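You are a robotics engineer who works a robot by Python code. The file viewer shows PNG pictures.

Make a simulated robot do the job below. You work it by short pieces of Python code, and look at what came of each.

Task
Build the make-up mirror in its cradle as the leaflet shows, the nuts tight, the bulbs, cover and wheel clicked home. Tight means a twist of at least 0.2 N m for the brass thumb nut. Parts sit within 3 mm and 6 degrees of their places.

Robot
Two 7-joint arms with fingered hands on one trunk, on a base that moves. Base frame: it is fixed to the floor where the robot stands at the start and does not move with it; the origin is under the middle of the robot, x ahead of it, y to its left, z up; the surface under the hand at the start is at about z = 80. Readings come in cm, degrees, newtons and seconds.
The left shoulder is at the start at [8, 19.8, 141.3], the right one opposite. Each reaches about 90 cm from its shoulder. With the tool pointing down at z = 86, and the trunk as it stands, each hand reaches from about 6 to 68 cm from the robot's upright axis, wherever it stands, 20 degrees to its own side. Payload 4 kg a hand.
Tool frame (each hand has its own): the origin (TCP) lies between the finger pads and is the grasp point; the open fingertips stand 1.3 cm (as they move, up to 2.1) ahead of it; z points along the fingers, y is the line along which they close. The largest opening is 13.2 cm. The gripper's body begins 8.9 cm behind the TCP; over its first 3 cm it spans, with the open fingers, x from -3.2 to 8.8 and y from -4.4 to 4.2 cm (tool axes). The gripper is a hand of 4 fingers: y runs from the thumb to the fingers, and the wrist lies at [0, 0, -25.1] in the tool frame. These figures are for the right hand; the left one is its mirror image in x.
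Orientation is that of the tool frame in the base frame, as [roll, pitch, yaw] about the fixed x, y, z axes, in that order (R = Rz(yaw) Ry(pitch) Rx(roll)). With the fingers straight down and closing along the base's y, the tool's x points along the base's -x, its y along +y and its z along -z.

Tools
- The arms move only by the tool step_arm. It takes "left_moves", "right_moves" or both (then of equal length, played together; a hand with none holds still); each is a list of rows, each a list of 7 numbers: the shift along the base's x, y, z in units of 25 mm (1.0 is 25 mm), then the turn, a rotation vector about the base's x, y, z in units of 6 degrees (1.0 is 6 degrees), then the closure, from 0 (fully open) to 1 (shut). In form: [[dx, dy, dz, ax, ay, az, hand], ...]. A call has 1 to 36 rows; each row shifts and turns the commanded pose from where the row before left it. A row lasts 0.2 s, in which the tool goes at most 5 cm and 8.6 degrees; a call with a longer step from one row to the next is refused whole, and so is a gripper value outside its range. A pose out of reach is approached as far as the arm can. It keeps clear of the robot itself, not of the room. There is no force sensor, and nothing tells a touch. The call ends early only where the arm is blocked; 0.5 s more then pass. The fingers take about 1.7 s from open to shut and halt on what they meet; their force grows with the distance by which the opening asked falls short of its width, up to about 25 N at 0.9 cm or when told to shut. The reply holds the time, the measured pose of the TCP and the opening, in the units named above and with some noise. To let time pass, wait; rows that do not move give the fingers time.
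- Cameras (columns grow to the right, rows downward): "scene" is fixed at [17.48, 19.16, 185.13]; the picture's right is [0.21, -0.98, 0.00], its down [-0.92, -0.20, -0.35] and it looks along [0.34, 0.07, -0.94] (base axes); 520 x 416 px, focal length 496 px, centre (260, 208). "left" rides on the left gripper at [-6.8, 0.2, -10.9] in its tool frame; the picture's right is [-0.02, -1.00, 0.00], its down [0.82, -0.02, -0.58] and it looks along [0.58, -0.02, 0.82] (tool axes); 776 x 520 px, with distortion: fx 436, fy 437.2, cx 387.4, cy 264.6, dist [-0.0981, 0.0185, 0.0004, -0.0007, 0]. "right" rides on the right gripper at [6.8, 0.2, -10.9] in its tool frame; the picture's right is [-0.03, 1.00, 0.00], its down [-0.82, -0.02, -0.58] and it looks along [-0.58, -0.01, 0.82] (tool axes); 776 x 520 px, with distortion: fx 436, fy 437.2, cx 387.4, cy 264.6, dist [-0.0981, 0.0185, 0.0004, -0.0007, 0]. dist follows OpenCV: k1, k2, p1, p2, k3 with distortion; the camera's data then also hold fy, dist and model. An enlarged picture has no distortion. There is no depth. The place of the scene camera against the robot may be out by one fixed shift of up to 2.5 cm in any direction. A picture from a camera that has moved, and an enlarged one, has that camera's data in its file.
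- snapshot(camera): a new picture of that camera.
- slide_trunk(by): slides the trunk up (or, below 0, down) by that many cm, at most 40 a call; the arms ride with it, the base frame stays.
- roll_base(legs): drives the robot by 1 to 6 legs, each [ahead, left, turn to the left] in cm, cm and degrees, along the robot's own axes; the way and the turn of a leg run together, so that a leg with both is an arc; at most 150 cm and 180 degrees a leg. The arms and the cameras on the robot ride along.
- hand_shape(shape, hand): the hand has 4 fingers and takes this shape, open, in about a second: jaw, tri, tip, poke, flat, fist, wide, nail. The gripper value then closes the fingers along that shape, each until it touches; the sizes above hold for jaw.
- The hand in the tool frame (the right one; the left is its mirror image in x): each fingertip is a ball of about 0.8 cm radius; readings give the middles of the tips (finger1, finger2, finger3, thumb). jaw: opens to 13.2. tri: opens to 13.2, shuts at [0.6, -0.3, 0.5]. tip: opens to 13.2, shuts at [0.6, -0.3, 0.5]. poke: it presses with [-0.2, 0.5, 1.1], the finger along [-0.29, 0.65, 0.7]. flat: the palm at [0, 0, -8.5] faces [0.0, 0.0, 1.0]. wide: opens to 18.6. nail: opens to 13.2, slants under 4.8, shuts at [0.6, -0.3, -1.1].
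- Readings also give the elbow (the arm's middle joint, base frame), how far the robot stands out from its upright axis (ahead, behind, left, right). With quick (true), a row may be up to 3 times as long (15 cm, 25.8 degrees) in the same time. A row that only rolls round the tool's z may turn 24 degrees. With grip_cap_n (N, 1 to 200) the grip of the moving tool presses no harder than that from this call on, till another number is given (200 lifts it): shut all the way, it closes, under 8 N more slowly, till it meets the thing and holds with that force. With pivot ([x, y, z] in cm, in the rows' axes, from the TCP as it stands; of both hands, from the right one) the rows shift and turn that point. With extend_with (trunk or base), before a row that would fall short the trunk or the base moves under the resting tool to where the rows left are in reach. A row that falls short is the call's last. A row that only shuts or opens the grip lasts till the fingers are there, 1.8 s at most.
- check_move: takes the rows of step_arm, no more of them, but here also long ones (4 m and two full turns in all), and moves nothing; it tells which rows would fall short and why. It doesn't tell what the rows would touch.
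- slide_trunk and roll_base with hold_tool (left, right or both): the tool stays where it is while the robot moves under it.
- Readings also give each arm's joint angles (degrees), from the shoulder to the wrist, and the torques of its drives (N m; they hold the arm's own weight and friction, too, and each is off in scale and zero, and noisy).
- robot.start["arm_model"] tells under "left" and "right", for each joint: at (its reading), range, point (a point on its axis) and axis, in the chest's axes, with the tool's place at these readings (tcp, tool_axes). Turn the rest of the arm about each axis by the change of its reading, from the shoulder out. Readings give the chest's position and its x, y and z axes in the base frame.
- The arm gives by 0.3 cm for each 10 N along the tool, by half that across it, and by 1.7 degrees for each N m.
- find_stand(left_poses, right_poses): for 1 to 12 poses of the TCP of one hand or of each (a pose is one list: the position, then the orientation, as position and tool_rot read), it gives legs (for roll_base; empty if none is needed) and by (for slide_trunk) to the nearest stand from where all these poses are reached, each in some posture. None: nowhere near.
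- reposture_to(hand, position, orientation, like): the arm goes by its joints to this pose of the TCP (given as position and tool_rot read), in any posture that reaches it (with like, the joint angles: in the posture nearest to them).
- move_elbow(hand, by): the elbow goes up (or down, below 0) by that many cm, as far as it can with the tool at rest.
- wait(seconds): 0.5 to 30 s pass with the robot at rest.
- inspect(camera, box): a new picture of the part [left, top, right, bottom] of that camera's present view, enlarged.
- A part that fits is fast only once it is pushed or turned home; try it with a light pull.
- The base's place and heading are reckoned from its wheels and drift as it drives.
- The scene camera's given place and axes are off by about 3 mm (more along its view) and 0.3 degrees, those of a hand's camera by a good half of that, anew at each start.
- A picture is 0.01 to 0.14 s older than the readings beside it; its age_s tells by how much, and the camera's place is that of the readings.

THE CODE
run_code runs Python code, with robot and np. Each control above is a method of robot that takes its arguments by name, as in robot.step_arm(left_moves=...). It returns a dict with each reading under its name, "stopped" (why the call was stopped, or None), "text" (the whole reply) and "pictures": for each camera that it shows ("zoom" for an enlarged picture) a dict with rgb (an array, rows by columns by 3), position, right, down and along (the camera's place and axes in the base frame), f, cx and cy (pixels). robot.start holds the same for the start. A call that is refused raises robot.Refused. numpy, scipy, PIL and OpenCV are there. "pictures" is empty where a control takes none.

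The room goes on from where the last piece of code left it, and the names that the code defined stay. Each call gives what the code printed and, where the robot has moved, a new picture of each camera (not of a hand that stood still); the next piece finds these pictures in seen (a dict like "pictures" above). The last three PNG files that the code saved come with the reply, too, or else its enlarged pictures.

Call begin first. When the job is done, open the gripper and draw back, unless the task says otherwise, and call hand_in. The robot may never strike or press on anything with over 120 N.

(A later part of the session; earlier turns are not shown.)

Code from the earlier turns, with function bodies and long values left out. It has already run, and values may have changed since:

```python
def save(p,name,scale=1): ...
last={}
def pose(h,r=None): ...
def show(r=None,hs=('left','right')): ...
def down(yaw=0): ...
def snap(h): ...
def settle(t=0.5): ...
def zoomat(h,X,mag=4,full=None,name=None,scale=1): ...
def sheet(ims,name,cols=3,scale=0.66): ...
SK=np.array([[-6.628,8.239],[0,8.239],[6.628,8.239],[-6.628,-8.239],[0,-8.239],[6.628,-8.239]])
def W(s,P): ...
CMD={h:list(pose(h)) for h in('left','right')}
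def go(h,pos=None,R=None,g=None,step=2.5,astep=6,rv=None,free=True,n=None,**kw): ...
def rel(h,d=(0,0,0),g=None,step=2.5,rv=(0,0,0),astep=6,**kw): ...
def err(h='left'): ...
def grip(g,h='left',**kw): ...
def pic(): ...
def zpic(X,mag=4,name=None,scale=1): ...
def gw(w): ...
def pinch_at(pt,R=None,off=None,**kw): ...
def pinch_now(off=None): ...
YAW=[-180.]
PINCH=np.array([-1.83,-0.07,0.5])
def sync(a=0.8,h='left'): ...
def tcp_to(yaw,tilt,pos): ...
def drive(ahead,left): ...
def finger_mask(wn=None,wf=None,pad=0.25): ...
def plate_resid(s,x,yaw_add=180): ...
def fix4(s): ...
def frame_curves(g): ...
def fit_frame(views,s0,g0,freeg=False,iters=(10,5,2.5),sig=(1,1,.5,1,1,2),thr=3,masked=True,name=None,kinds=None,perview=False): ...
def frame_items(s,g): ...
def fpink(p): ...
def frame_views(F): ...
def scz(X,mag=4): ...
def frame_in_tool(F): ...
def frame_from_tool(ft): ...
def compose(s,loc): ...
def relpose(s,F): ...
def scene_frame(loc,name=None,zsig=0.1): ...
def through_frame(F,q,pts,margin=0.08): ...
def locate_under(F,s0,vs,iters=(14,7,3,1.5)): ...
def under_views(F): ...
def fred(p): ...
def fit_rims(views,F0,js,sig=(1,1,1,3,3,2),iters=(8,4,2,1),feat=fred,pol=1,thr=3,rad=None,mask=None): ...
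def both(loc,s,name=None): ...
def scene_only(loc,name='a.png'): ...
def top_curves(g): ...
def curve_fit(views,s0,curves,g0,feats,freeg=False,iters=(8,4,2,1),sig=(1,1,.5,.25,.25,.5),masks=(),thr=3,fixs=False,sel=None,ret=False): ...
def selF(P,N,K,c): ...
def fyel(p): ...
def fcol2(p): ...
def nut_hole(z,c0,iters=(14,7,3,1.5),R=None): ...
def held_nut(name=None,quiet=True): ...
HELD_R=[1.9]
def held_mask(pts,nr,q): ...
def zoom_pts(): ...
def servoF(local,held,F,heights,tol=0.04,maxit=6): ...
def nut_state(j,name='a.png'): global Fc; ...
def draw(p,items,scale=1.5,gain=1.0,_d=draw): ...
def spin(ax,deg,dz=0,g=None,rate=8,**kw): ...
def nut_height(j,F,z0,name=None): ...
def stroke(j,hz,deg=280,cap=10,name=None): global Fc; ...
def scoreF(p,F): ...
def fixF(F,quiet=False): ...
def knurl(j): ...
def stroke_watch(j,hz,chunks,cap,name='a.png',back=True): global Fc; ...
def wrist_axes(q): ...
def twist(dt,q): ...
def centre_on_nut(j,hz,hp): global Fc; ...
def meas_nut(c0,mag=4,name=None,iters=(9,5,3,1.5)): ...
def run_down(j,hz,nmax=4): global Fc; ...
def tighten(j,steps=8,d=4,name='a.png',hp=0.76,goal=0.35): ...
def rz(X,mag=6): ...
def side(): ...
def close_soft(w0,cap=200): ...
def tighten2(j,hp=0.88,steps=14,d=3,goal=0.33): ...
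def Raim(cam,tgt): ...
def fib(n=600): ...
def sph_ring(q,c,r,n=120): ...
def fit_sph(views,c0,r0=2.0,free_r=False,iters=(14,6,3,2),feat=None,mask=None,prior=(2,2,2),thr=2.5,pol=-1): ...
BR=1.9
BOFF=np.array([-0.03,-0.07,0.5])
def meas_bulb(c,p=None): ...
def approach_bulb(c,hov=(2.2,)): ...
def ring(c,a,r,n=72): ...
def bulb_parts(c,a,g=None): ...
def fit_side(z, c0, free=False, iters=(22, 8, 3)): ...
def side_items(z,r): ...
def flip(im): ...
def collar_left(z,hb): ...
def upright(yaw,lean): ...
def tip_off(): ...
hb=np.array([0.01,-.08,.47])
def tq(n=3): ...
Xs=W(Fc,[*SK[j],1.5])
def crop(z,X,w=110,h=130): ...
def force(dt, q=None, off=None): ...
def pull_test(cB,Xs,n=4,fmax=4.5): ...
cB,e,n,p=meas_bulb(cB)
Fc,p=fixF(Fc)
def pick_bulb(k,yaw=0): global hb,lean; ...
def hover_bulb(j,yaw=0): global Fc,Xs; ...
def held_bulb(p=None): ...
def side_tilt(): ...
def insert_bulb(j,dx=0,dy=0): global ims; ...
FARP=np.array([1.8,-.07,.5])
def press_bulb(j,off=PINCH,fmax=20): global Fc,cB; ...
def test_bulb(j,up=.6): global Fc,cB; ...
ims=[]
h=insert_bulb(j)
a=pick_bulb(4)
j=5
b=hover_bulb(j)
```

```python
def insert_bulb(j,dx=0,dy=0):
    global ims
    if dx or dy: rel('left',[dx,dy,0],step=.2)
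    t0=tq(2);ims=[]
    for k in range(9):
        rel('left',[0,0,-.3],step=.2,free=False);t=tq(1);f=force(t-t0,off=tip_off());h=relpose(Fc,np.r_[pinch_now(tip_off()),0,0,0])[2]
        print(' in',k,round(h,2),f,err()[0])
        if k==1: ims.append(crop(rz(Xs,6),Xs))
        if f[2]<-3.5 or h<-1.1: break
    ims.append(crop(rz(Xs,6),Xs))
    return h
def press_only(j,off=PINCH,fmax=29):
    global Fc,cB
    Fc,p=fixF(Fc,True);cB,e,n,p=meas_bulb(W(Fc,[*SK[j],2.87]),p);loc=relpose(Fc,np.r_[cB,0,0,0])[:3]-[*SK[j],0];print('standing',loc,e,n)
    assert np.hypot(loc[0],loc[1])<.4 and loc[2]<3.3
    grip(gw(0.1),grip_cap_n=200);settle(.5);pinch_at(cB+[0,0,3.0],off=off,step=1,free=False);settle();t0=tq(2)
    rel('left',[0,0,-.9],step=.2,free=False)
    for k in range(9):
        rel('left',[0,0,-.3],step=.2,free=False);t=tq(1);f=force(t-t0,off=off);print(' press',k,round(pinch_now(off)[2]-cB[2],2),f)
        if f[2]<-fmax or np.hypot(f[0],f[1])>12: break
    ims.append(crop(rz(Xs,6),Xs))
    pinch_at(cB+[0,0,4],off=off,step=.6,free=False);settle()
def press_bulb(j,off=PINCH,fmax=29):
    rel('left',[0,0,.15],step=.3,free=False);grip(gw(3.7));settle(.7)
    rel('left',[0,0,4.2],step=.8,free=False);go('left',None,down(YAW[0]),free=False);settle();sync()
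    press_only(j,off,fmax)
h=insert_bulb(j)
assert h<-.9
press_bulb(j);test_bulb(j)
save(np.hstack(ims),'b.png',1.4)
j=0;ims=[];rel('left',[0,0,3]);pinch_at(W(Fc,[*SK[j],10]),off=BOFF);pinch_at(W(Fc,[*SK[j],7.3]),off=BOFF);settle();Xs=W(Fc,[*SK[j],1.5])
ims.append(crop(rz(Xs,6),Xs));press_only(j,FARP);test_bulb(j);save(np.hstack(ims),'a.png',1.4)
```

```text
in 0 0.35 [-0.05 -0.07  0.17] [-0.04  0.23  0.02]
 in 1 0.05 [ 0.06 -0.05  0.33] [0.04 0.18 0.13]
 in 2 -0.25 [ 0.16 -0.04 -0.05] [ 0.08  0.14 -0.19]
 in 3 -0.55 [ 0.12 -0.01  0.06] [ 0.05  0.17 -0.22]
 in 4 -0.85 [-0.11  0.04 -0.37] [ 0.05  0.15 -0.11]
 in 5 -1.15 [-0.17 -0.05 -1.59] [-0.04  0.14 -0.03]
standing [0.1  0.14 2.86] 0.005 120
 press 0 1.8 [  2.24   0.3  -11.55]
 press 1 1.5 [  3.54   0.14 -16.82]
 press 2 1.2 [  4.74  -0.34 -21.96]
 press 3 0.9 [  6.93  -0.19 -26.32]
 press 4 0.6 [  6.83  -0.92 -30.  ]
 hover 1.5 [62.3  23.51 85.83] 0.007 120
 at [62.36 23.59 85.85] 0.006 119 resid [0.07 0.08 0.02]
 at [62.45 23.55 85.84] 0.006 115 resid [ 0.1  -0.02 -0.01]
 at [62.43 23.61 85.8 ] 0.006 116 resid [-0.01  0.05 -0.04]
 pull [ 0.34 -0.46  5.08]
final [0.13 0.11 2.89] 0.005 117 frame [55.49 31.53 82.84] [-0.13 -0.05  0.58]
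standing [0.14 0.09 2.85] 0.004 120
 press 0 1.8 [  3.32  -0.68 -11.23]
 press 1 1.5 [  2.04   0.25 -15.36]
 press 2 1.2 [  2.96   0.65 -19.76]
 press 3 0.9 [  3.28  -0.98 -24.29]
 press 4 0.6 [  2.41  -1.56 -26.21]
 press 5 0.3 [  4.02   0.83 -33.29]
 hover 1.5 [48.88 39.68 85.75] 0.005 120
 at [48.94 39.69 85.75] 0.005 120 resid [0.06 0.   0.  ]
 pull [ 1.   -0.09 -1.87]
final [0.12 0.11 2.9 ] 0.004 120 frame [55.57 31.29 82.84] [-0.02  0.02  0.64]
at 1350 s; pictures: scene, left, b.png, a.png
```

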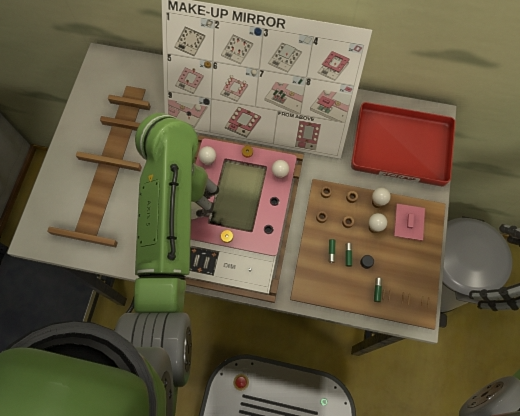

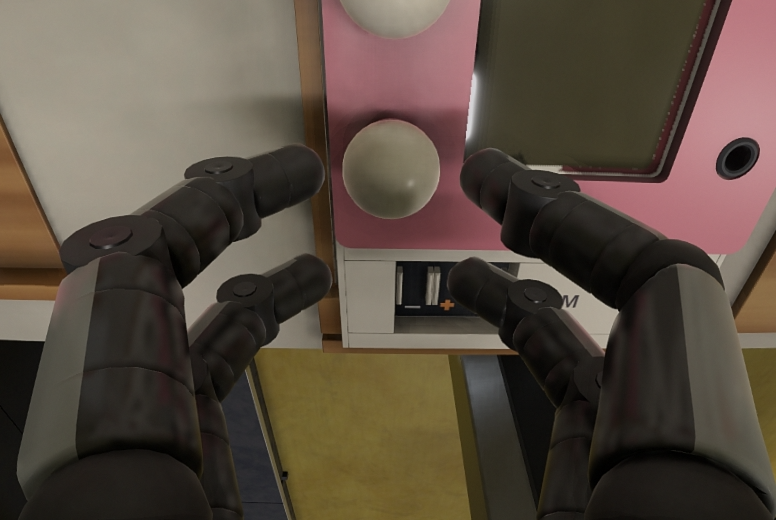

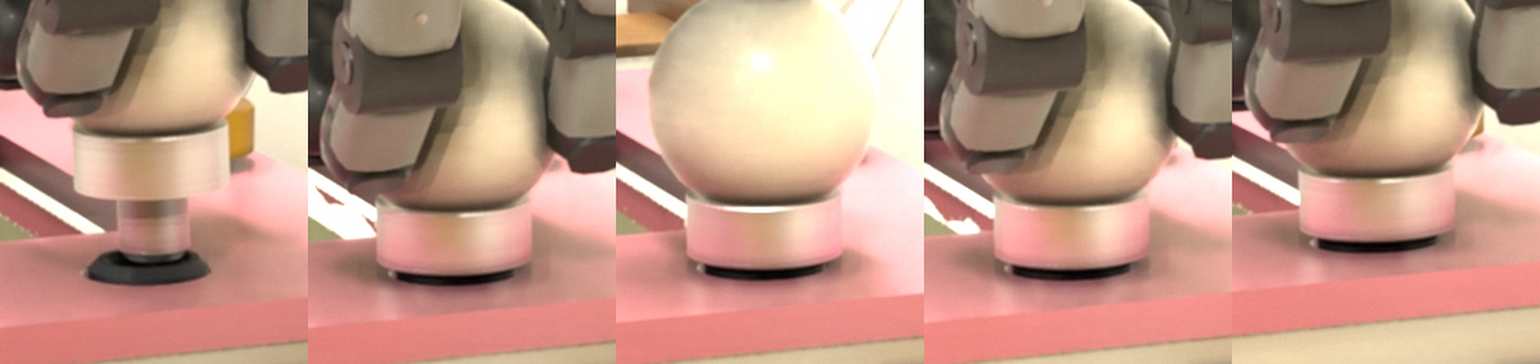

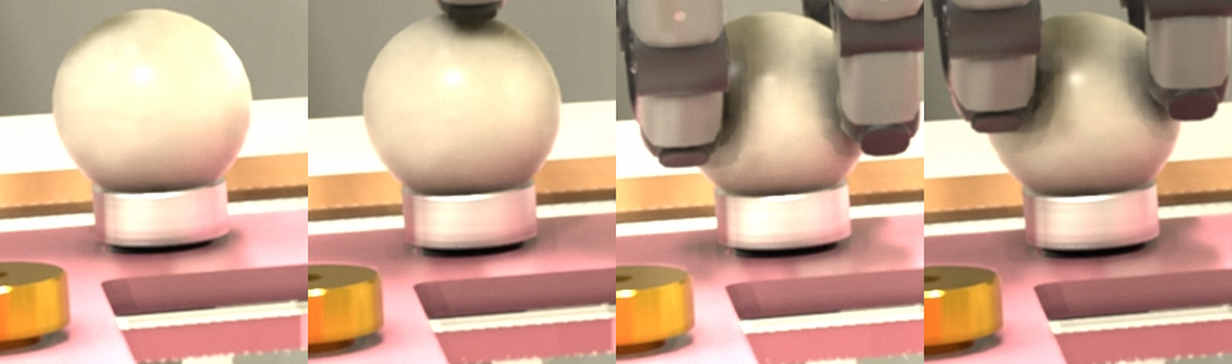

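```python
def test_bulb(j,up=.7,under=.5):
    global Fc,cB
    grip(gw(3.7));pinch_at(cB+[0,0,4],off=BOFF,step=1);settle()
    cB,p=approach_bulb(cB,hov=(1.5,));rel('left',[0,0,-under],step=.3)
    grip(gw(1.4),grip_cap_n=10);settle(1.0);t0=tq(2);pr=snap('right');pr['cam']='right';za=zoomat('right',Xs,6,pr)
    rel('left',[0,0,up],step=.15,free=False);t=tq(2);print(' pull',force(t-t0,off=BOFF));zb=zoomat('right',Xs,6,pr)
    ims.extend([crop(za,Xs),crop(dict(za,rgb=zb['rgb']),Xs)])
    rel('left',[0,0,-up],step=.15,free=False);settle();grip(gw(3.7));settle(.7);rel('left',[0,0,4.5+under],step=.8,free=False);settle();sync()
    Fc,p=fixF(Fc,True);cB,e,n,p=meas_bulb(W(Fc,[*SK[j],2.87]),p);print('final',relpose(Fc,np.r_[cB,0,0,0])[:3]-[*SK[j],0],e,n,'frame',Fc[:3]+err()[0],Fc[3:])
ims=[];test_bulb(0);save(np.hstack(ims),'b.png',1.6)
a=pick_bulb(2);j=4;b=hover_bulb(j);save(np.hstack([a,b]),'a.png',1.4)
```

```text
hover 1.5 [48.99 39.58 85.77] 0.004 120
 at [48.98 39.63 85.71] 0.005 120 resid [-0.01  0.04 -0.06]
 pull [-0.6  -0.66 -3.85]
final [0.15 0.15 2.88] 0.004 120 frame [55.67 31.48 82.96] [-0.02  0.02  0.63]
 hover 1.5 [54.92  0.95 84.92] 0.004 120
 at [54.91  1.05 84.84] 0.005 118 resid [-0.01  0.1  -0.08]
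 at [54.96  1.03 84.85] 0.005 112 resid [ 0.05 -0.01  0.  ]
held [ 0.05 -0.02  0.46] 0.007 31 1.68
 side [ 0.13 -0.12 -0.01] 0.42 [(0, 16), (1, 42), (2, 56)]
 side [ 0.14  0.02 -0.01] 0.47 [(0, 47), (1, 42), (2, 58)]
lean deg [ 0.73 -0.09]
left [55.84, 23.42, 90.13] [179.8, 0.7, 179.7] w 1.68 q [-10.4, -12.3, 88.6, 13.8, 34.4, -108.3, 134.9]
t 1396.3 stopped None
frame [55.61 31.38 82.9  -0.19 -0.    0.83] guess [55.82 31.41 82.87] 0.11 220 [1, 4, 11, 12, 13, 16, 17] 18.4
 h 1.3 resid [0.01 0.09 0.01]
 h 0.6 resid [ 0.06  0.07 -0.03]
 h 0.6 resid [ 0.01 -0.06  0.04]
(array([ 0.02, -0.  ,  0.36]), 0.007, 33)
at 1401 s; pictures: scene, left, b.png, a.png
```

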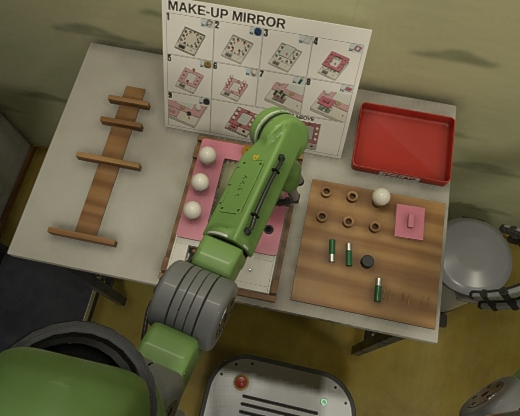

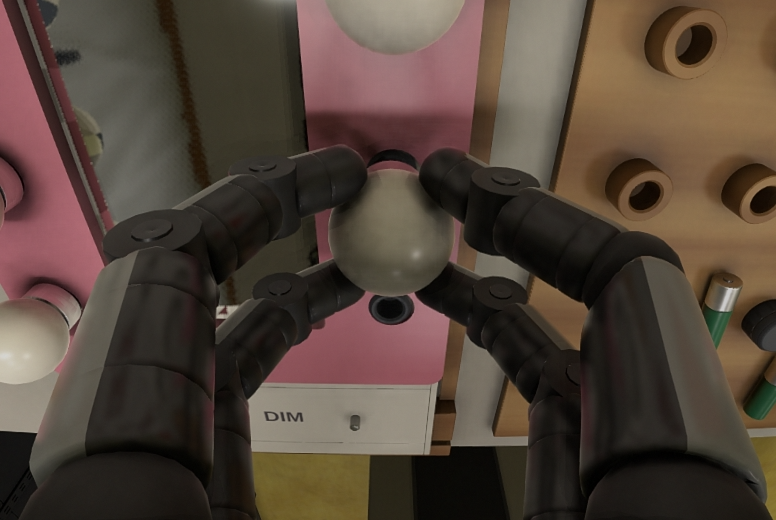

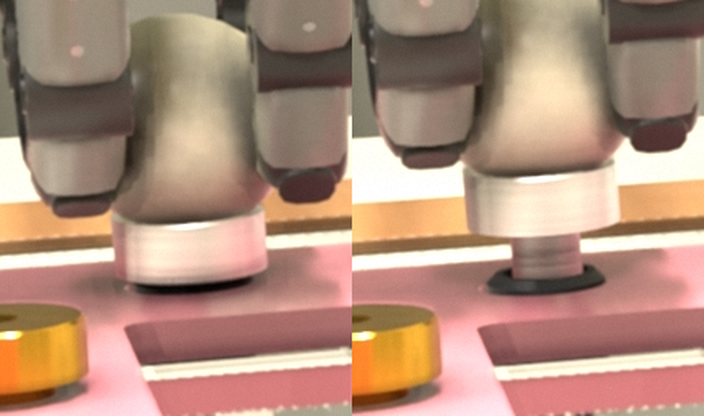

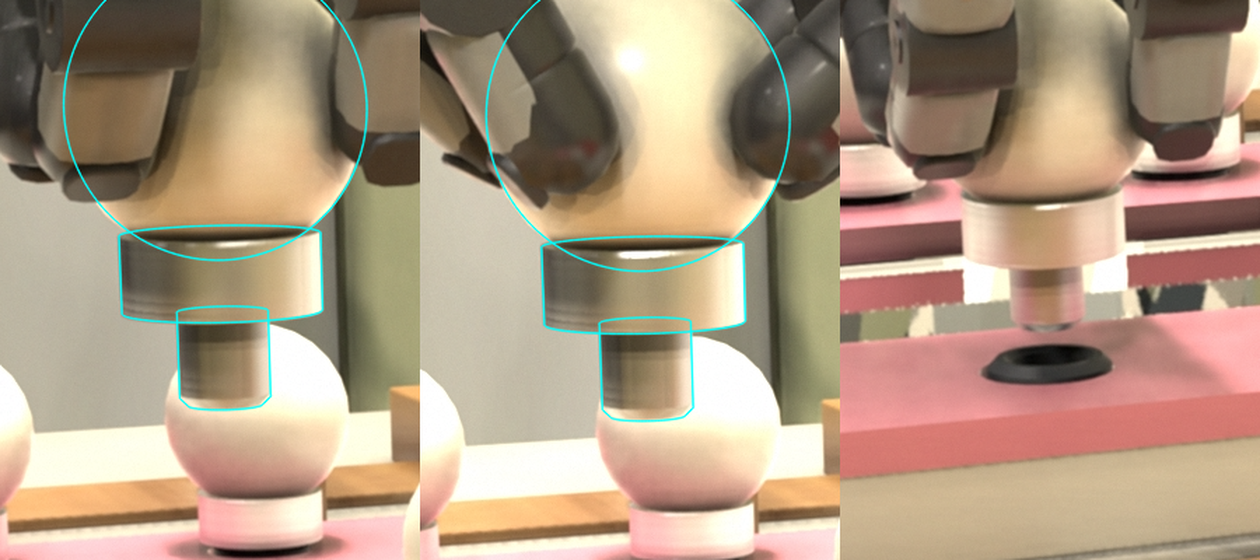

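```python
h=insert_bulb(j)
assert h<-.9
press_bulb(j)
def graded_pull(j,n=5,st=.15,under=0.,w=1.6,cap=8,dry=True):
    global Fc,cB,ims
    grip(gw(3.7));pinch_at(cB+[0,0,4],off=BOFF,step=1);settle()
    cB,p=approach_bulb(cB,hov=(1.5,))
    if under: rel('left',[0,0,-under],step=.3)
    if dry:
        t0=tq(2);o=[]
        for k in range(3): rel('left',[0,0,st],step=st,free=False);o.append(force(tq(1)-t0,off=BOFF))
        print(' open hand',np.array(o)[:,2]);rel('left',[0,0,.5],step=.3,free=False);rel('left',[0,0,-.5-3*st],step=.3,free=False)
    t0=tq(2);grip(gw(w),grip_cap_n=cap);settle(1.0);print(' grasp',force(tq(1)-t0,off=BOFF),last['left_grip_width']);pr=snap('right');pr['cam']='right';za=zoomat('right',Xs,6,pr);ims=[crop(za,Xs,90)]
    for k in range(n):
        rel('left',[0,0,st],step=st,free=False);t=tq(1);print(' pull',k,force(t-t0,off=BOFF),last['left_grip_width']);zb=zoomat('right',Xs,6,pr);ims.append(crop(dict(za,rgb=zb['rgb']),Xs,90))
    rel('left',[0,0,-n*st],step=.15,free=False);settle();grip(gw(3.7));settle(.7);rel('left',[0,0,4.5+under],step=.8,free=False);settle();sync()
    Fc,p=fixF(Fc,True);cB,e,n,p=meas_bulb(W(Fc,[*SK[j],2.87]),p);print('final',relpose(Fc,np.r_[cB,0,0,0])[:3]-[*SK[j],0],e,n,'frame',Fc[:3]+err()[0],Fc[3:])
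graded_pull(j,n=4);save(np.hstack(ims),'b.png',1.6)
j=0;ims=[];rel('left',[0,0,3]);pinch_at(W(Fc,[*SK[j],10]),off=BOFF);pinch_at(W(Fc,[*SK[j],7.3]),off=BOFF);settle();Xs=W(Fc,[*SK[j],1.5])
press_only(j,FARP,fmax=36);graded_pull(j,n=5);save(np.hstack(ims),'a.png',1.4)
```

```text
in 0 0.26 [ 0.01  0.04 -0.15] [-0.16 -0.05 -0.03]
 in 1 -0.04 [ 0.07  0.15 -0.07] [-0.09  0.04 -0.02]
 in 2 -0.34 [ 0.25  0.03 -0.52] [-0.28  0.04  0.1 ]
 in 3 -0.64 [ 0.32  0.12 -0.58] [-0.14  0.07 -0.  ]
 in 4 -0.94 [ 0.33  0.39 -0.94] [-0.21  0.22  0.11]
 in 5 -1.24 [-0.19  0.14 -1.37] [-0.02  0.14  0.05]
standing [0.13 0.13 2.87] 0.004 120
 press 0 1.8 [  3.95  -0.84 -13.45]
 press 1 1.5 [  6.42  -1.28 -18.36]
 press 2 1.2 [  6.42  -1.8  -23.17]
 press 3 0.9 [  7.24  -2.13 -26.08]
 press 4 0.6 [  9.5   -1.95 -30.23]
 hover 1.5 [55.8  23.25 85.69] 0.006 120
 at [55.66 23.38 85.74] 0.009 115 resid [-0.14  0.13  0.06]
 at [55.7 23.4 85.7] 0.007 120 resid [ 0.02  0.04 -0.03]
 open hand [0.08 0.42 0.43]
 grasp [-0.23  1.22  1.37] 2.05
 pull 0 [0.9  1.93 2.92] 2.1
 pull 1 [0.32 2.72 5.85] 2.05
 pull 2 [-0.06  0.83  6.41] 2.05
 pull 3 [-0.05  0.17  6.53] 2.02
final [0.07 0.11 2.87] 0.004 120 frame [55.57 31.52 82.93] [-0.08  0.09  0.68]
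standing [0.14 0.14 2.88] 0.004 120
 press 0 1.8 [  0.12  -0.11 -13.31]
 press 1 1.5 [ -0.51  -0.35 -16.31]
 press 2 1.2 [  1.23  -1.93 -23.88]
 press 3 0.9 [  1.83  -1.85 -26.26]
 press 4 0.6 [  0.88  -2.51 -31.03]
 press 5 0.3 [  3.42  -0.96 -35.38]
 press 6 -0.0 [  2.57  -0.82 -39.39]
 hover 1.5 [48.8  39.73 85.84] 0.004 120
 at [48.76 39.81 85.73] 0.005 120 resid [-0.04  0.09 -0.11]
 at [48.76 39.84 85.78] 0.005 118 resid [-0.01  0.04  0.03]
 open hand [ 0.22 -0.16 -0.41]
 grasp [ 0.82 -0.63  2.22] 2.04
 pull 0 [ 2.42 -0.35  3.38] 1.82
 pull 1 [ 0.91 -0.58  6.42] 1.68
 pull 2 [ 0.37 -0.23  6.63] 1.67
 pull 3 [ 0.23 -0.09  6.38] 1.48
 pull 4 [ 0.18  0.03 -0.76] 1.51
final [0.12 0.1  2.9 ] 0.004 120 frame [55.54 31.35 83.02] [0.01 0.05 0.58]
at 1505 s; pictures: scene, left, b.png, a.png
```

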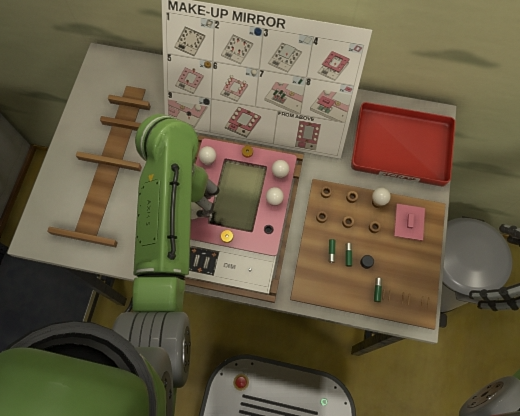

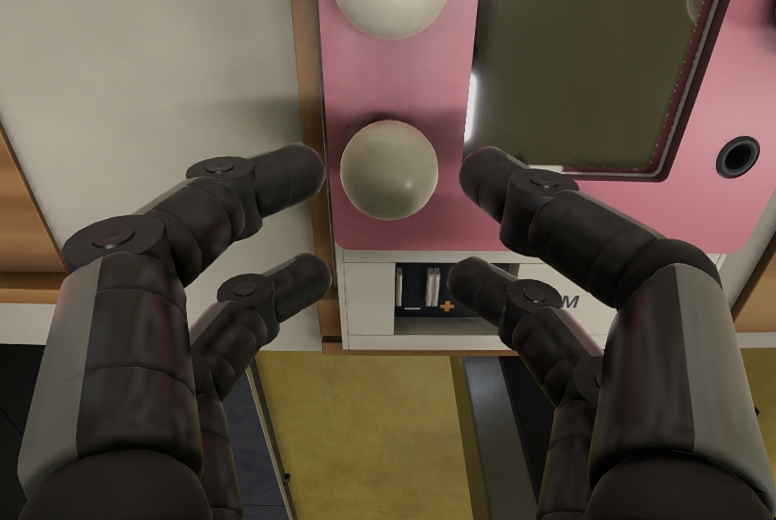

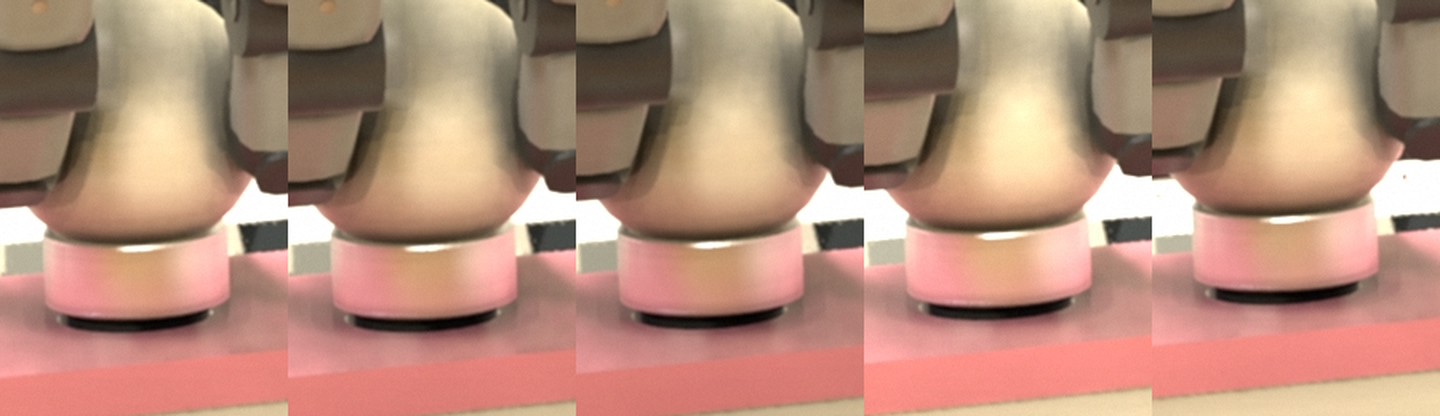

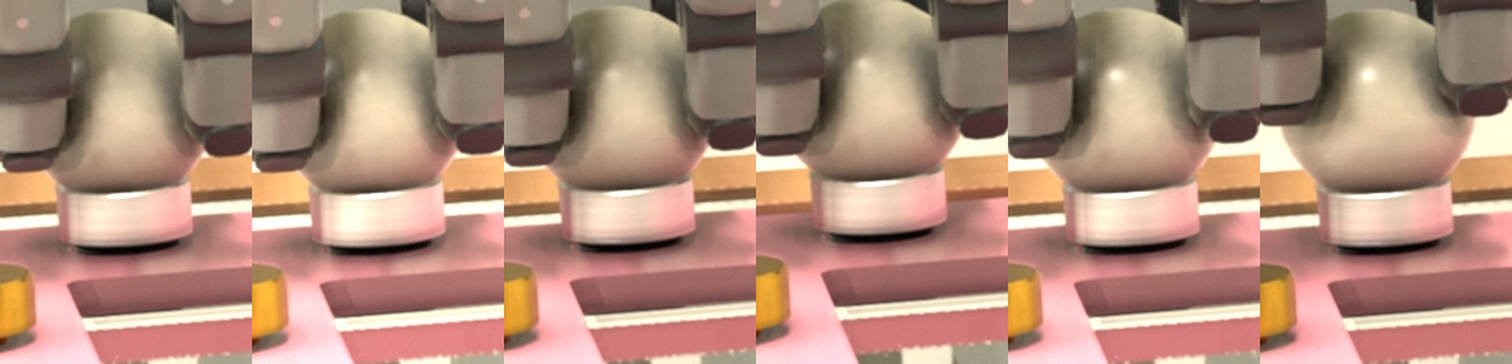

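```python
a=pick_bulb(5);j=3;b=hover_bulb(j);save(np.hstack([a,b]),'a.png',1.4)
```

```text
hover 1.5 [60.76  0.59 85.02] 0.005 115
 at [60.76  0.6  85.01] 0.007 115 resid [ 0.  0. -0.]
held [ 0.03 -0.04  0.5 ] 0.008 30 1.72
 side [-0.06  0.31 -0.03] 0.45 [(0, 18), (1, 42), (2, 56)]
 side [ 0.06 -0.06 -0.  ] 0.49 [(0, 47), (1, 42), (2, 50)]
lean deg [1.32 0.24]
left [49.4, 23.23, 89.95] [-179.7, 1.3, 179.9] w 1.81 q [-12.2, -33.6, 90.7, 38.7, 38.5, -115.9, 141.0]
t 1533.4 stopped None
frame [55.39 31.31 83.09 -0.18 -0.07  0.53] guess [55.37 31.43 83.17] 0.14 199 [0, 3, 11, 12, 13, 15, 16, 17] 20.7
 h 1.3 resid [-0.08  0.03 -0.04]
 h 0.6 resid [ 0.07  0.04 -0.04]
 h 0.6 resid [-0.05 -0.03 -0.  ]
 h 0.6 resid [-0.03 -0.04  0.06]
(array([-0.1 , -0.02,  0.38]), 0.004, 31)
at 1538 s; pictures: scene, left, a.png
```

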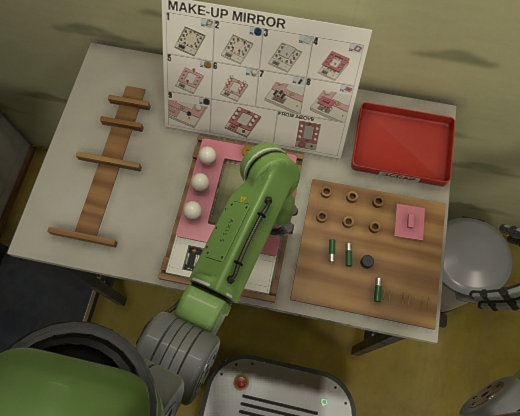

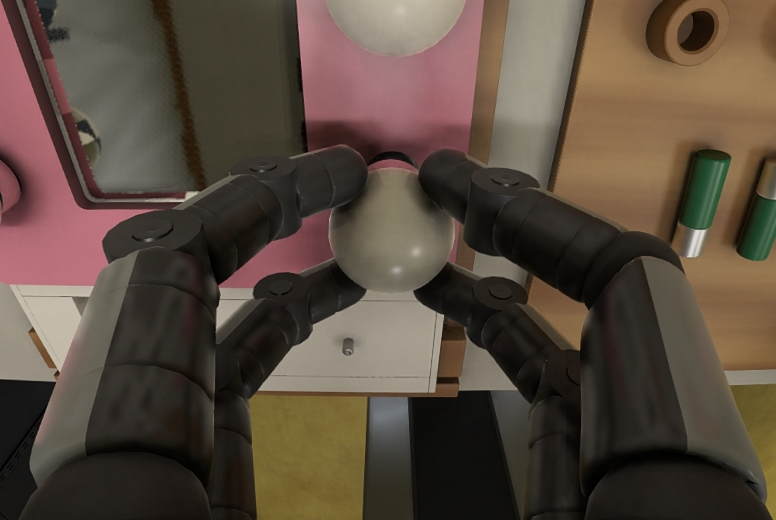

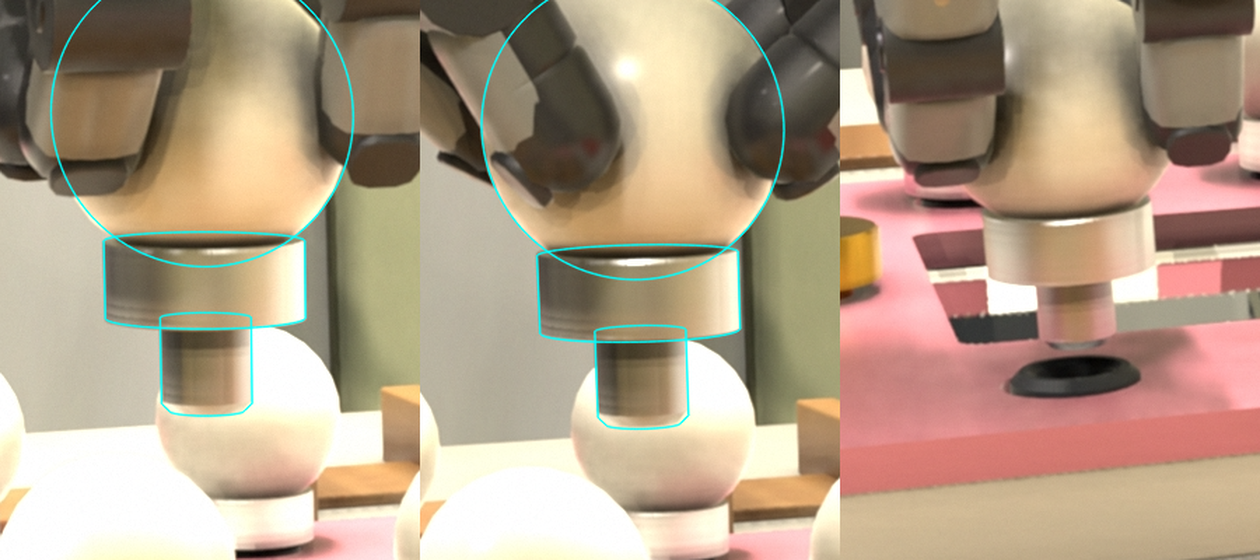

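```python
h=insert_bulb(j,dx=-.05)
assert h<-.9
press_bulb(j,off=FARP,fmax=32);save(np.hstack(ims),'b.png',1.3)
graded_pull(j,n=3,dry=False);save(np.hstack(ims),'a.png',1.6)
```

```text
in 0 0.24 [-0.14  0.01  0.07] [ 0.16  0.26 -0.16]
 in 1 -0.06 [-0.11  0.05 -0.04] [0.29 0.15 0.01]
 in 2 -0.36 [-0.27  0.05  0.14] [ 0.21  0.05 -0.07]
 in 3 -0.66 [-1.56 -0.64 -4.15] [0.33 0.25 0.05]
Traceback (most recent call last):
  File "code135", line 2, in <module>
    assert h<-.9
           ^^^^^
AssertionError
at 1545 s; pictures: scene, left, 2954_zoom.png, 2960_zoom.png
```

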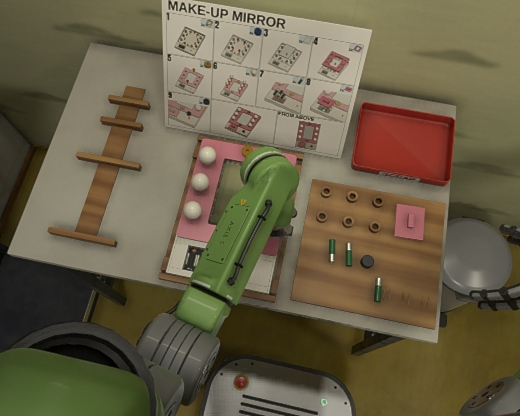

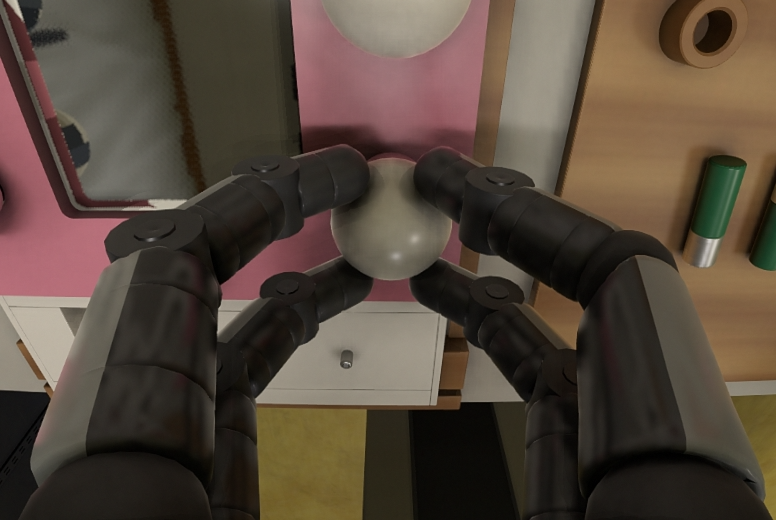

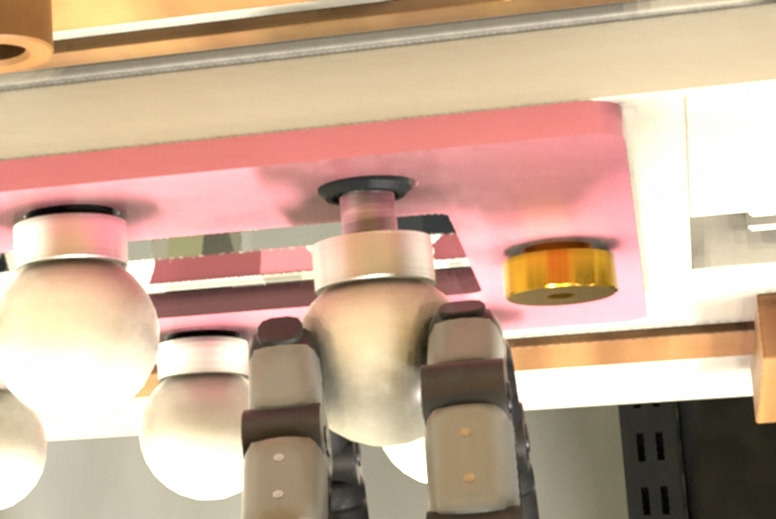

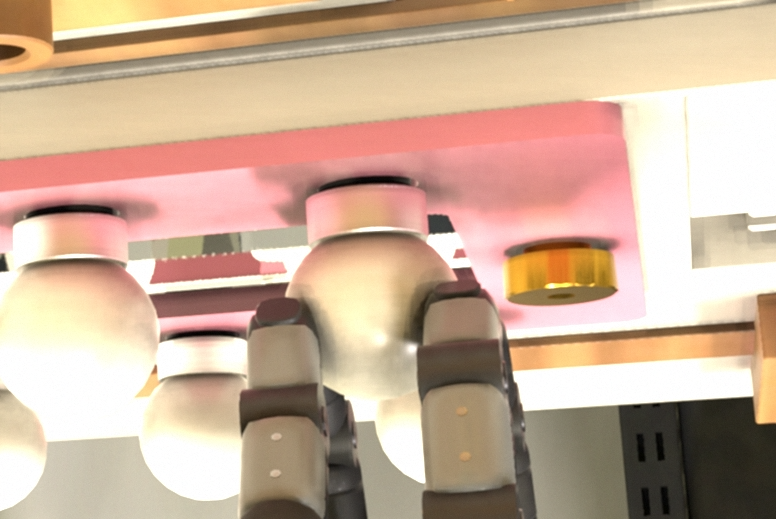

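```python
press_bulb(j,off=FARP,fmax=32);save(np.hstack(ims),'b.png',1.3)
graded_pull(j,n=3,dry=False);save(np.hstack(ims),'a.png',1.6)
```

```text
standing [0.14 0.1  2.89] 0.004 120
 press 0 1.8 [ 2.12 -2.58 -9.98]
 press 1 1.5 [  3.05  -2.93 -16.29]
 press 2 1.2 [  3.51  -1.92 -20.01]
 press 3 0.9 [  4.    -1.86 -25.3 ]
 press 4 0.6 [  4.14  -2.11 -28.94]
 press 5 0.3 [  4.65  -2.36 -33.9 ]
 hover 1.5 [49.14 23.25 85.66] 0.004 120
 at [49.23 23.19 85.54] 0.005 117 resid [ 0.09 -0.06 -0.12]
 at [49.21 23.2  85.57] 0.005 115 resid [-0.01  0.    0.02]
 grasp [0.41 1.33 2.32] 1.91
 pull 0 [-0.23  0.86  3.63] 1.9
 pull 1 [-0.31  0.52  6.43] 1.86
 pull 2 [ 2.2  -0.39  7.54] 1.84
final [0.15 0.1  2.91] 0.004 120 frame [55.74 31.44 82.88] [-0.12 -0.    0.58]
at 1585 s; pictures: scene, left, b.png, a.png
```

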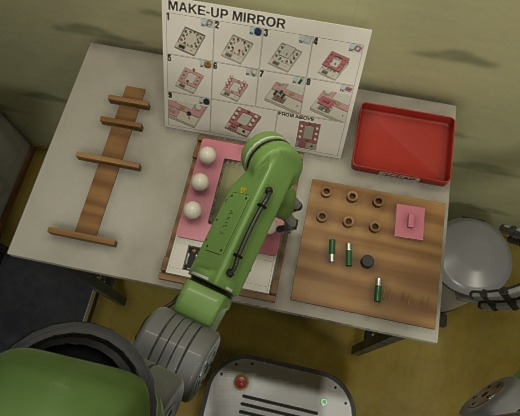

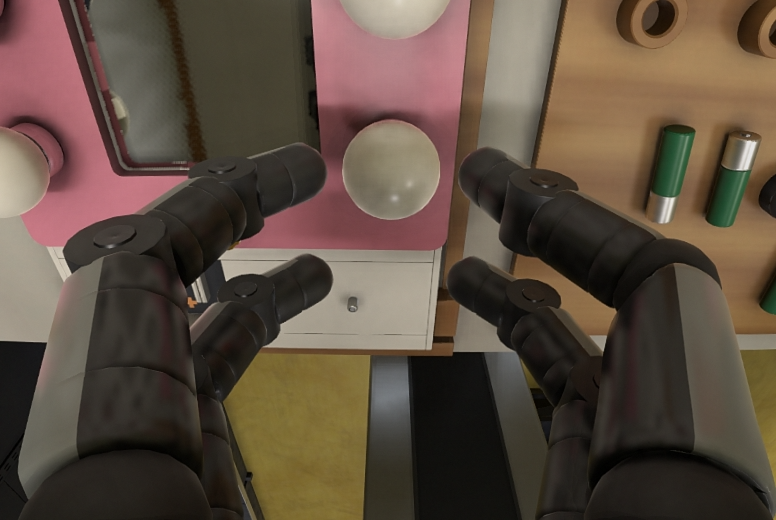

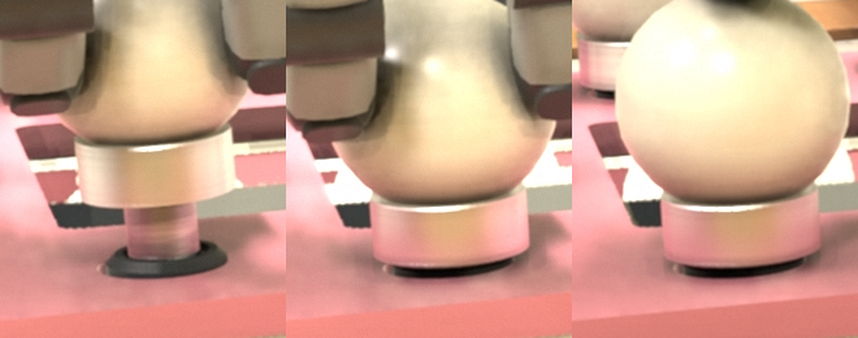

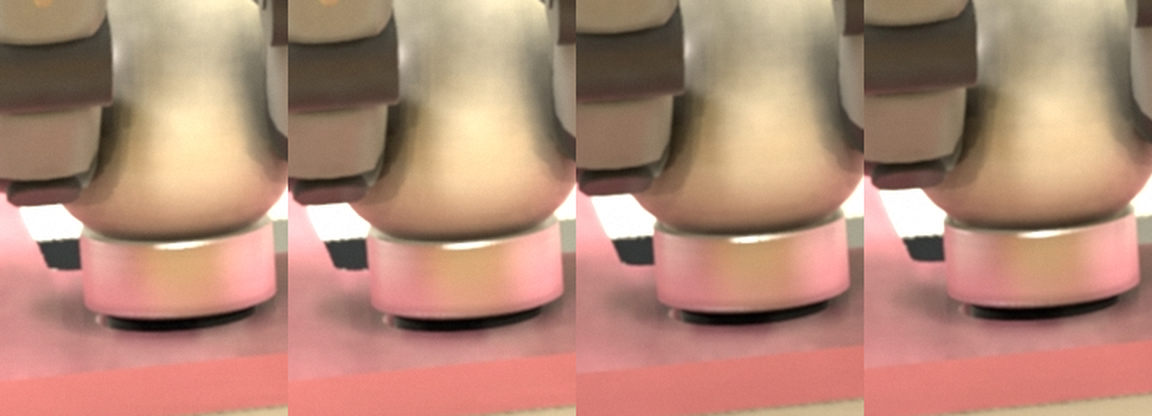

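```python
ims=[]
for j in(3,4,5,2,1,0):
    p0=pinch_now(BOFF);pinch_at([p0[0],p0[1],Fc[2]+8.5],off=BOFF,free=False)
    pinch_at(W(Fc,[*SK[j],8.5]),off=BOFF,free=False);grip(gw(3.7));pinch_at(W(Fc,[*SK[j],7.3]),off=BOFF,free=False);settle();sync();Xs=W(Fc,[*SK[j],1.5])
    print('socket',j);press_only(j,FARP if j in(0,3) else PINCH,fmax=29)
rel('left',[0,0,5]);grip(gw(4));settle();sync()
save(np.hstack(ims),'a.png',1.1)
```

```text
socket 3
standing [0.16 0.1  2.92] 0.003 120
 press 0 1.8 [ 1.45 -0.13 -9.54]
 press 1 1.5 [  0.61  -1.54 -16.61]
 press 2 1.2 [  3.35  -1.09 -21.21]
 press 3 0.9 [  3.56  -1.16 -24.67]
 press 4 0.6 [  2.78  -0.9  -29.98]
socket 4
standing [0.12 0.11 2.9 ] 0.003 120
 press 0 1.8 [ 2.67 -0.18 -9.78]
 press 1 1.5 [  3.9   -0.7  -14.84]
 press 2 1.2 [  4.95  -1.14 -17.84]
 press 3 0.9 [  5.61  -0.52 -22.54]
 press 4 0.6 [  6.85  -0.7  -27.35]
 press 5 0.3 [  7.79  -1.11 -32.07]
socket 5
standing [0.13 0.11 2.9 ] 0.004 120
 press 0 1.8 [  2.84  -0.39 -10.52]
 press 1 1.5 [  4.37  -1.   -15.2 ]
 press 2 1.2 [  6.58  -1.03 -17.46]
 press 3 0.9 [  6.57  -1.86 -22.57]
 press 4 0.6 [  7.67  -1.94 -27.61]
 press 5 0.3 [  9.8   -0.97 -32.27]
socket 2
standing [0.11 0.1  2.87] 0.004 120
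 press 0 1.8 [  3.85   0.84 -11.03]
 press 1 1.5 [  4.96   0.98 -15.43]
 press 2 1.2 [  7.03   1.09 -20.22]
 press 3 0.9 [  6.88   0.67 -23.31]
 press 4 0.6 [  7.91   0.97 -28.5 ]
 press 5 0.3 [  8.86   1.34 -32.9 ]
socket 1
standing [0.04 0.1  2.88] 0.004 120
 press 0 1.8 [  2.72   1.87 -10.45]
 press 1 1.5 [  4.95   2.29 -15.17]
 press 2 1.2 [  6.67   2.72 -19.92]
 press 3 0.9 [  6.85   0.97 -24.85]
 press 4 0.6 [  8.93   1.41 -29.12]
socket 0
standing [0.11 0.1  2.9 ] 0.003 120
 press 0 1.8 [  2.04   0.25 -10.93]
 press 1 1.5 [  2.13  -1.21 -14.58]
 press 2 1.2 [  2.94  -1.21 -19.51]
 press 3 0.9 [  3.67   0.53 -24.48]
 press 4 0.6 [  4.14  -0.43 -28.8 ]
 press 5 0.3 [  5.83   0.16 -32.79]
at 1701 s; pictures: scene, left, a.png
```

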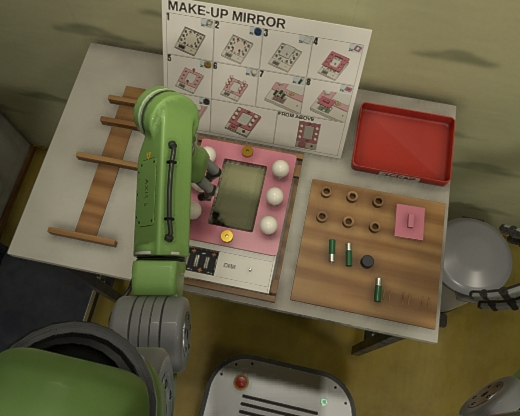

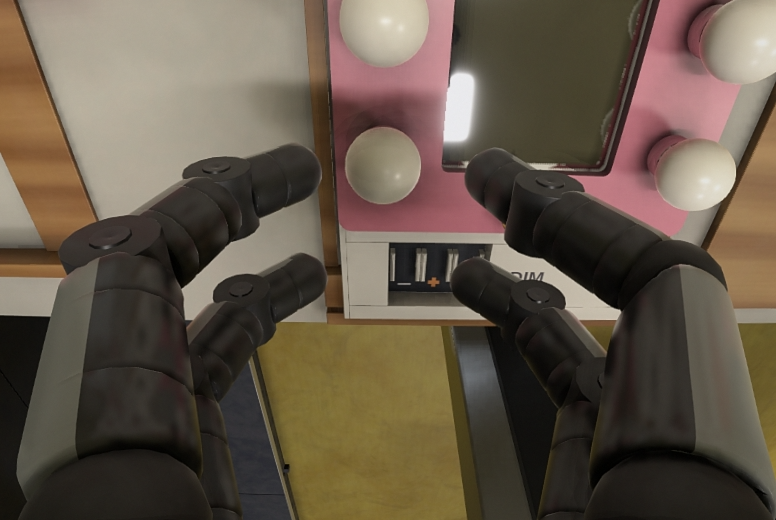

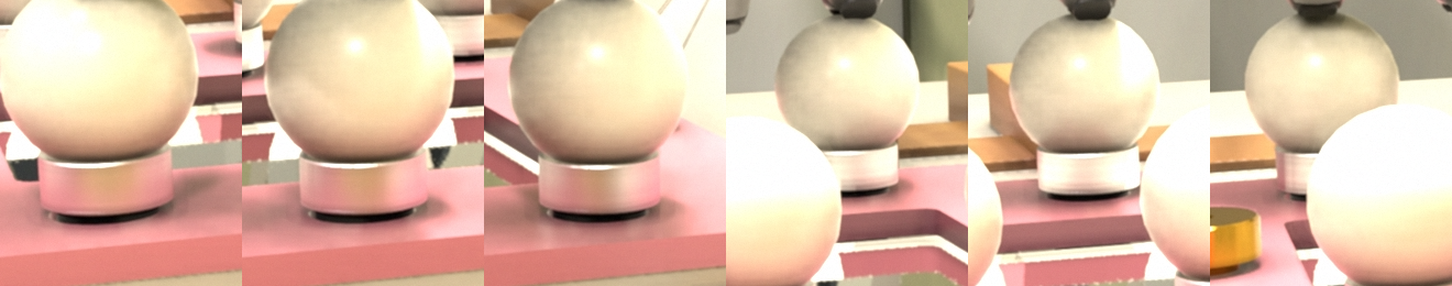

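```python
HELD_R[0]=0
go('left',[54,36,97],down(0));settle()
drive(-10.5,0)
go('left',[41,36,92],down(0));grip(gw(7));settle(1);show()
pC0=pic();z=zpic(np.array([39.7,35.8,81]),3);save(z,'a.png',1.4)
```

```text
None [-6.28, 11.68, 0.2] [-6.05, 11.79, 135.72]
left [40.84, 36.11, 92.02] [180.0, 0.0, -179.9] w 6.93 q [7.0, -28.8, 92.7, 33.5, 41.1, -120.3, 124.3]
right [37.76, -20.47, 92.57] [-179.9, 42.0, -108.6] w 13.2 q [42.8, -14.6, 64.0, 47.3, 163.9, 144.0, -71.0]
t 1709.2 stopped None
at 1709 s; pictures: scene, right, left, a.png
```

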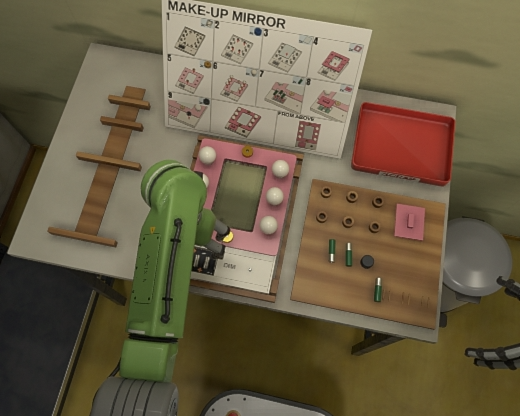

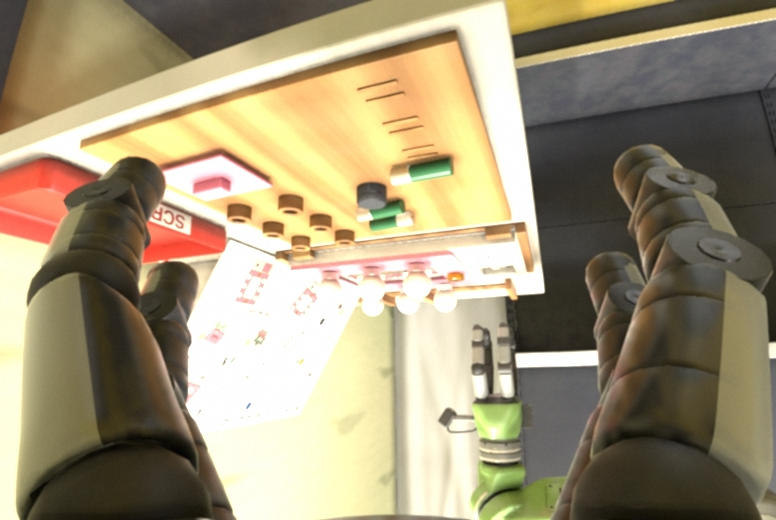

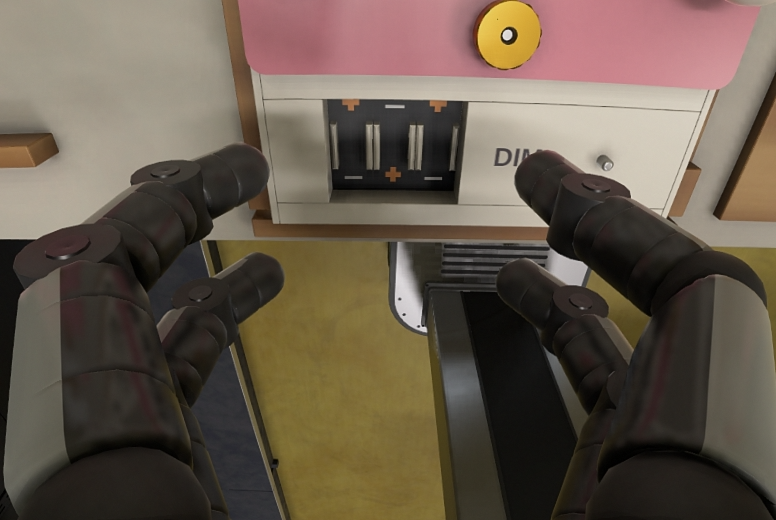

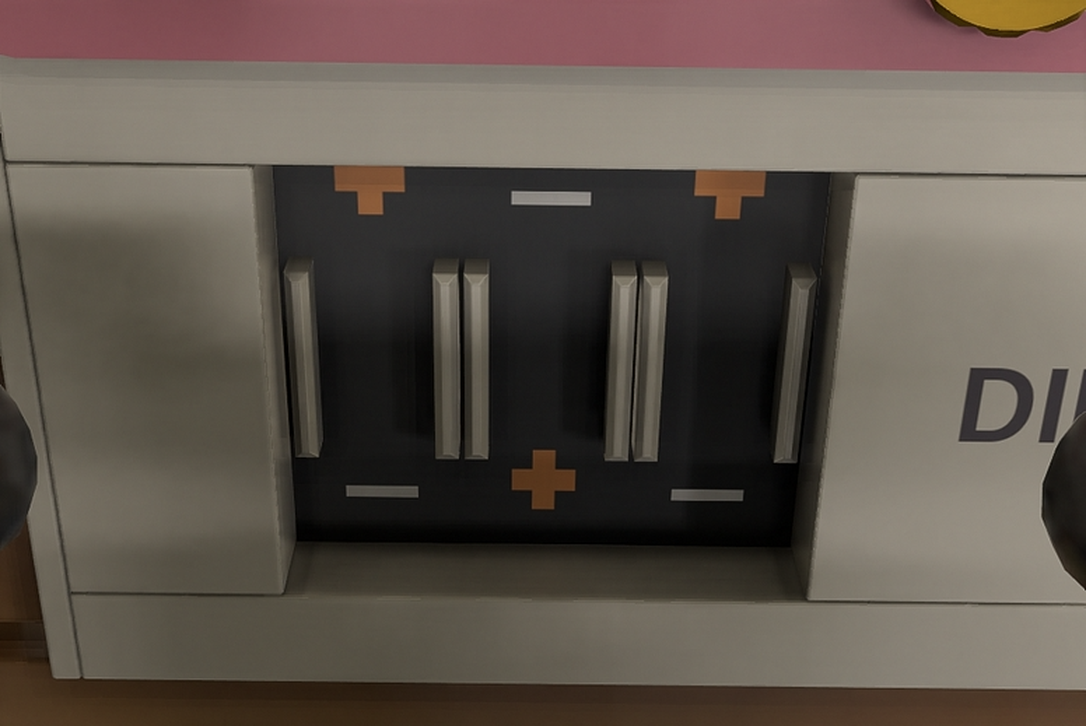

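```python
def rpic(z=None,mag=3):
    # picture in the frame of the (averaged) readings
    settle(.5);sync(1.0);settle(.5)
    return pic() if z is None else zpic(z,mag)
VC=[]
grip(gw(11))
for yaw,pos in((0,[39.5,35.9,88]),(0,[41,28,89]),(-90,[40,31,92]),(-180,[41.5,35,91.5]),(-180,[41.5,27,91.5])):
    if yaw!=YAW[0]: go('left',[41,31,94]);tcp_to(yaw,0,[41,31,94])
    go('left',pos,down(yaw));settle(.7);e0=np.mean([(settle(.5),err()[0])[1] for i in range(2)],0)
    p=pic();zs=[zpic(np.array(c),2.5) for c in([39.7,35.9,82.2],[39.7,26,82.2])]
    VC.append((p,zs,e0))
sheet([v[0]['rgb'] for v in VC],'a.png') if False else save(np.vstack([np.hstack([VC[0][0]['rgb'],VC[1][0]['rgb']]),np.hstack([VC[2][0]['rgb'],VC[3][0]['rgb']])]),'a.png')
print([v[2] for v in VC]);show(hs=('left',))
```

```text
[array([-0.14,  0.05, -0.06]), array([ 0.07, -0.12, -0.03]), array([-0.17, -0.07,  0.01]), array([-0.26,  0.1 , -0.02]), array([-0.04,  0.21,  0.16])]
left [41.46, 27.21, 91.66] [-179.8, 0.1, 0.3] w 11.1 q [-6.0, -20.0, 70.3, 55.3, 49.5, -133.9, -34.2]
t 1730.8 stopped None
at 1731 s; pictures: scene, left, a.png
```

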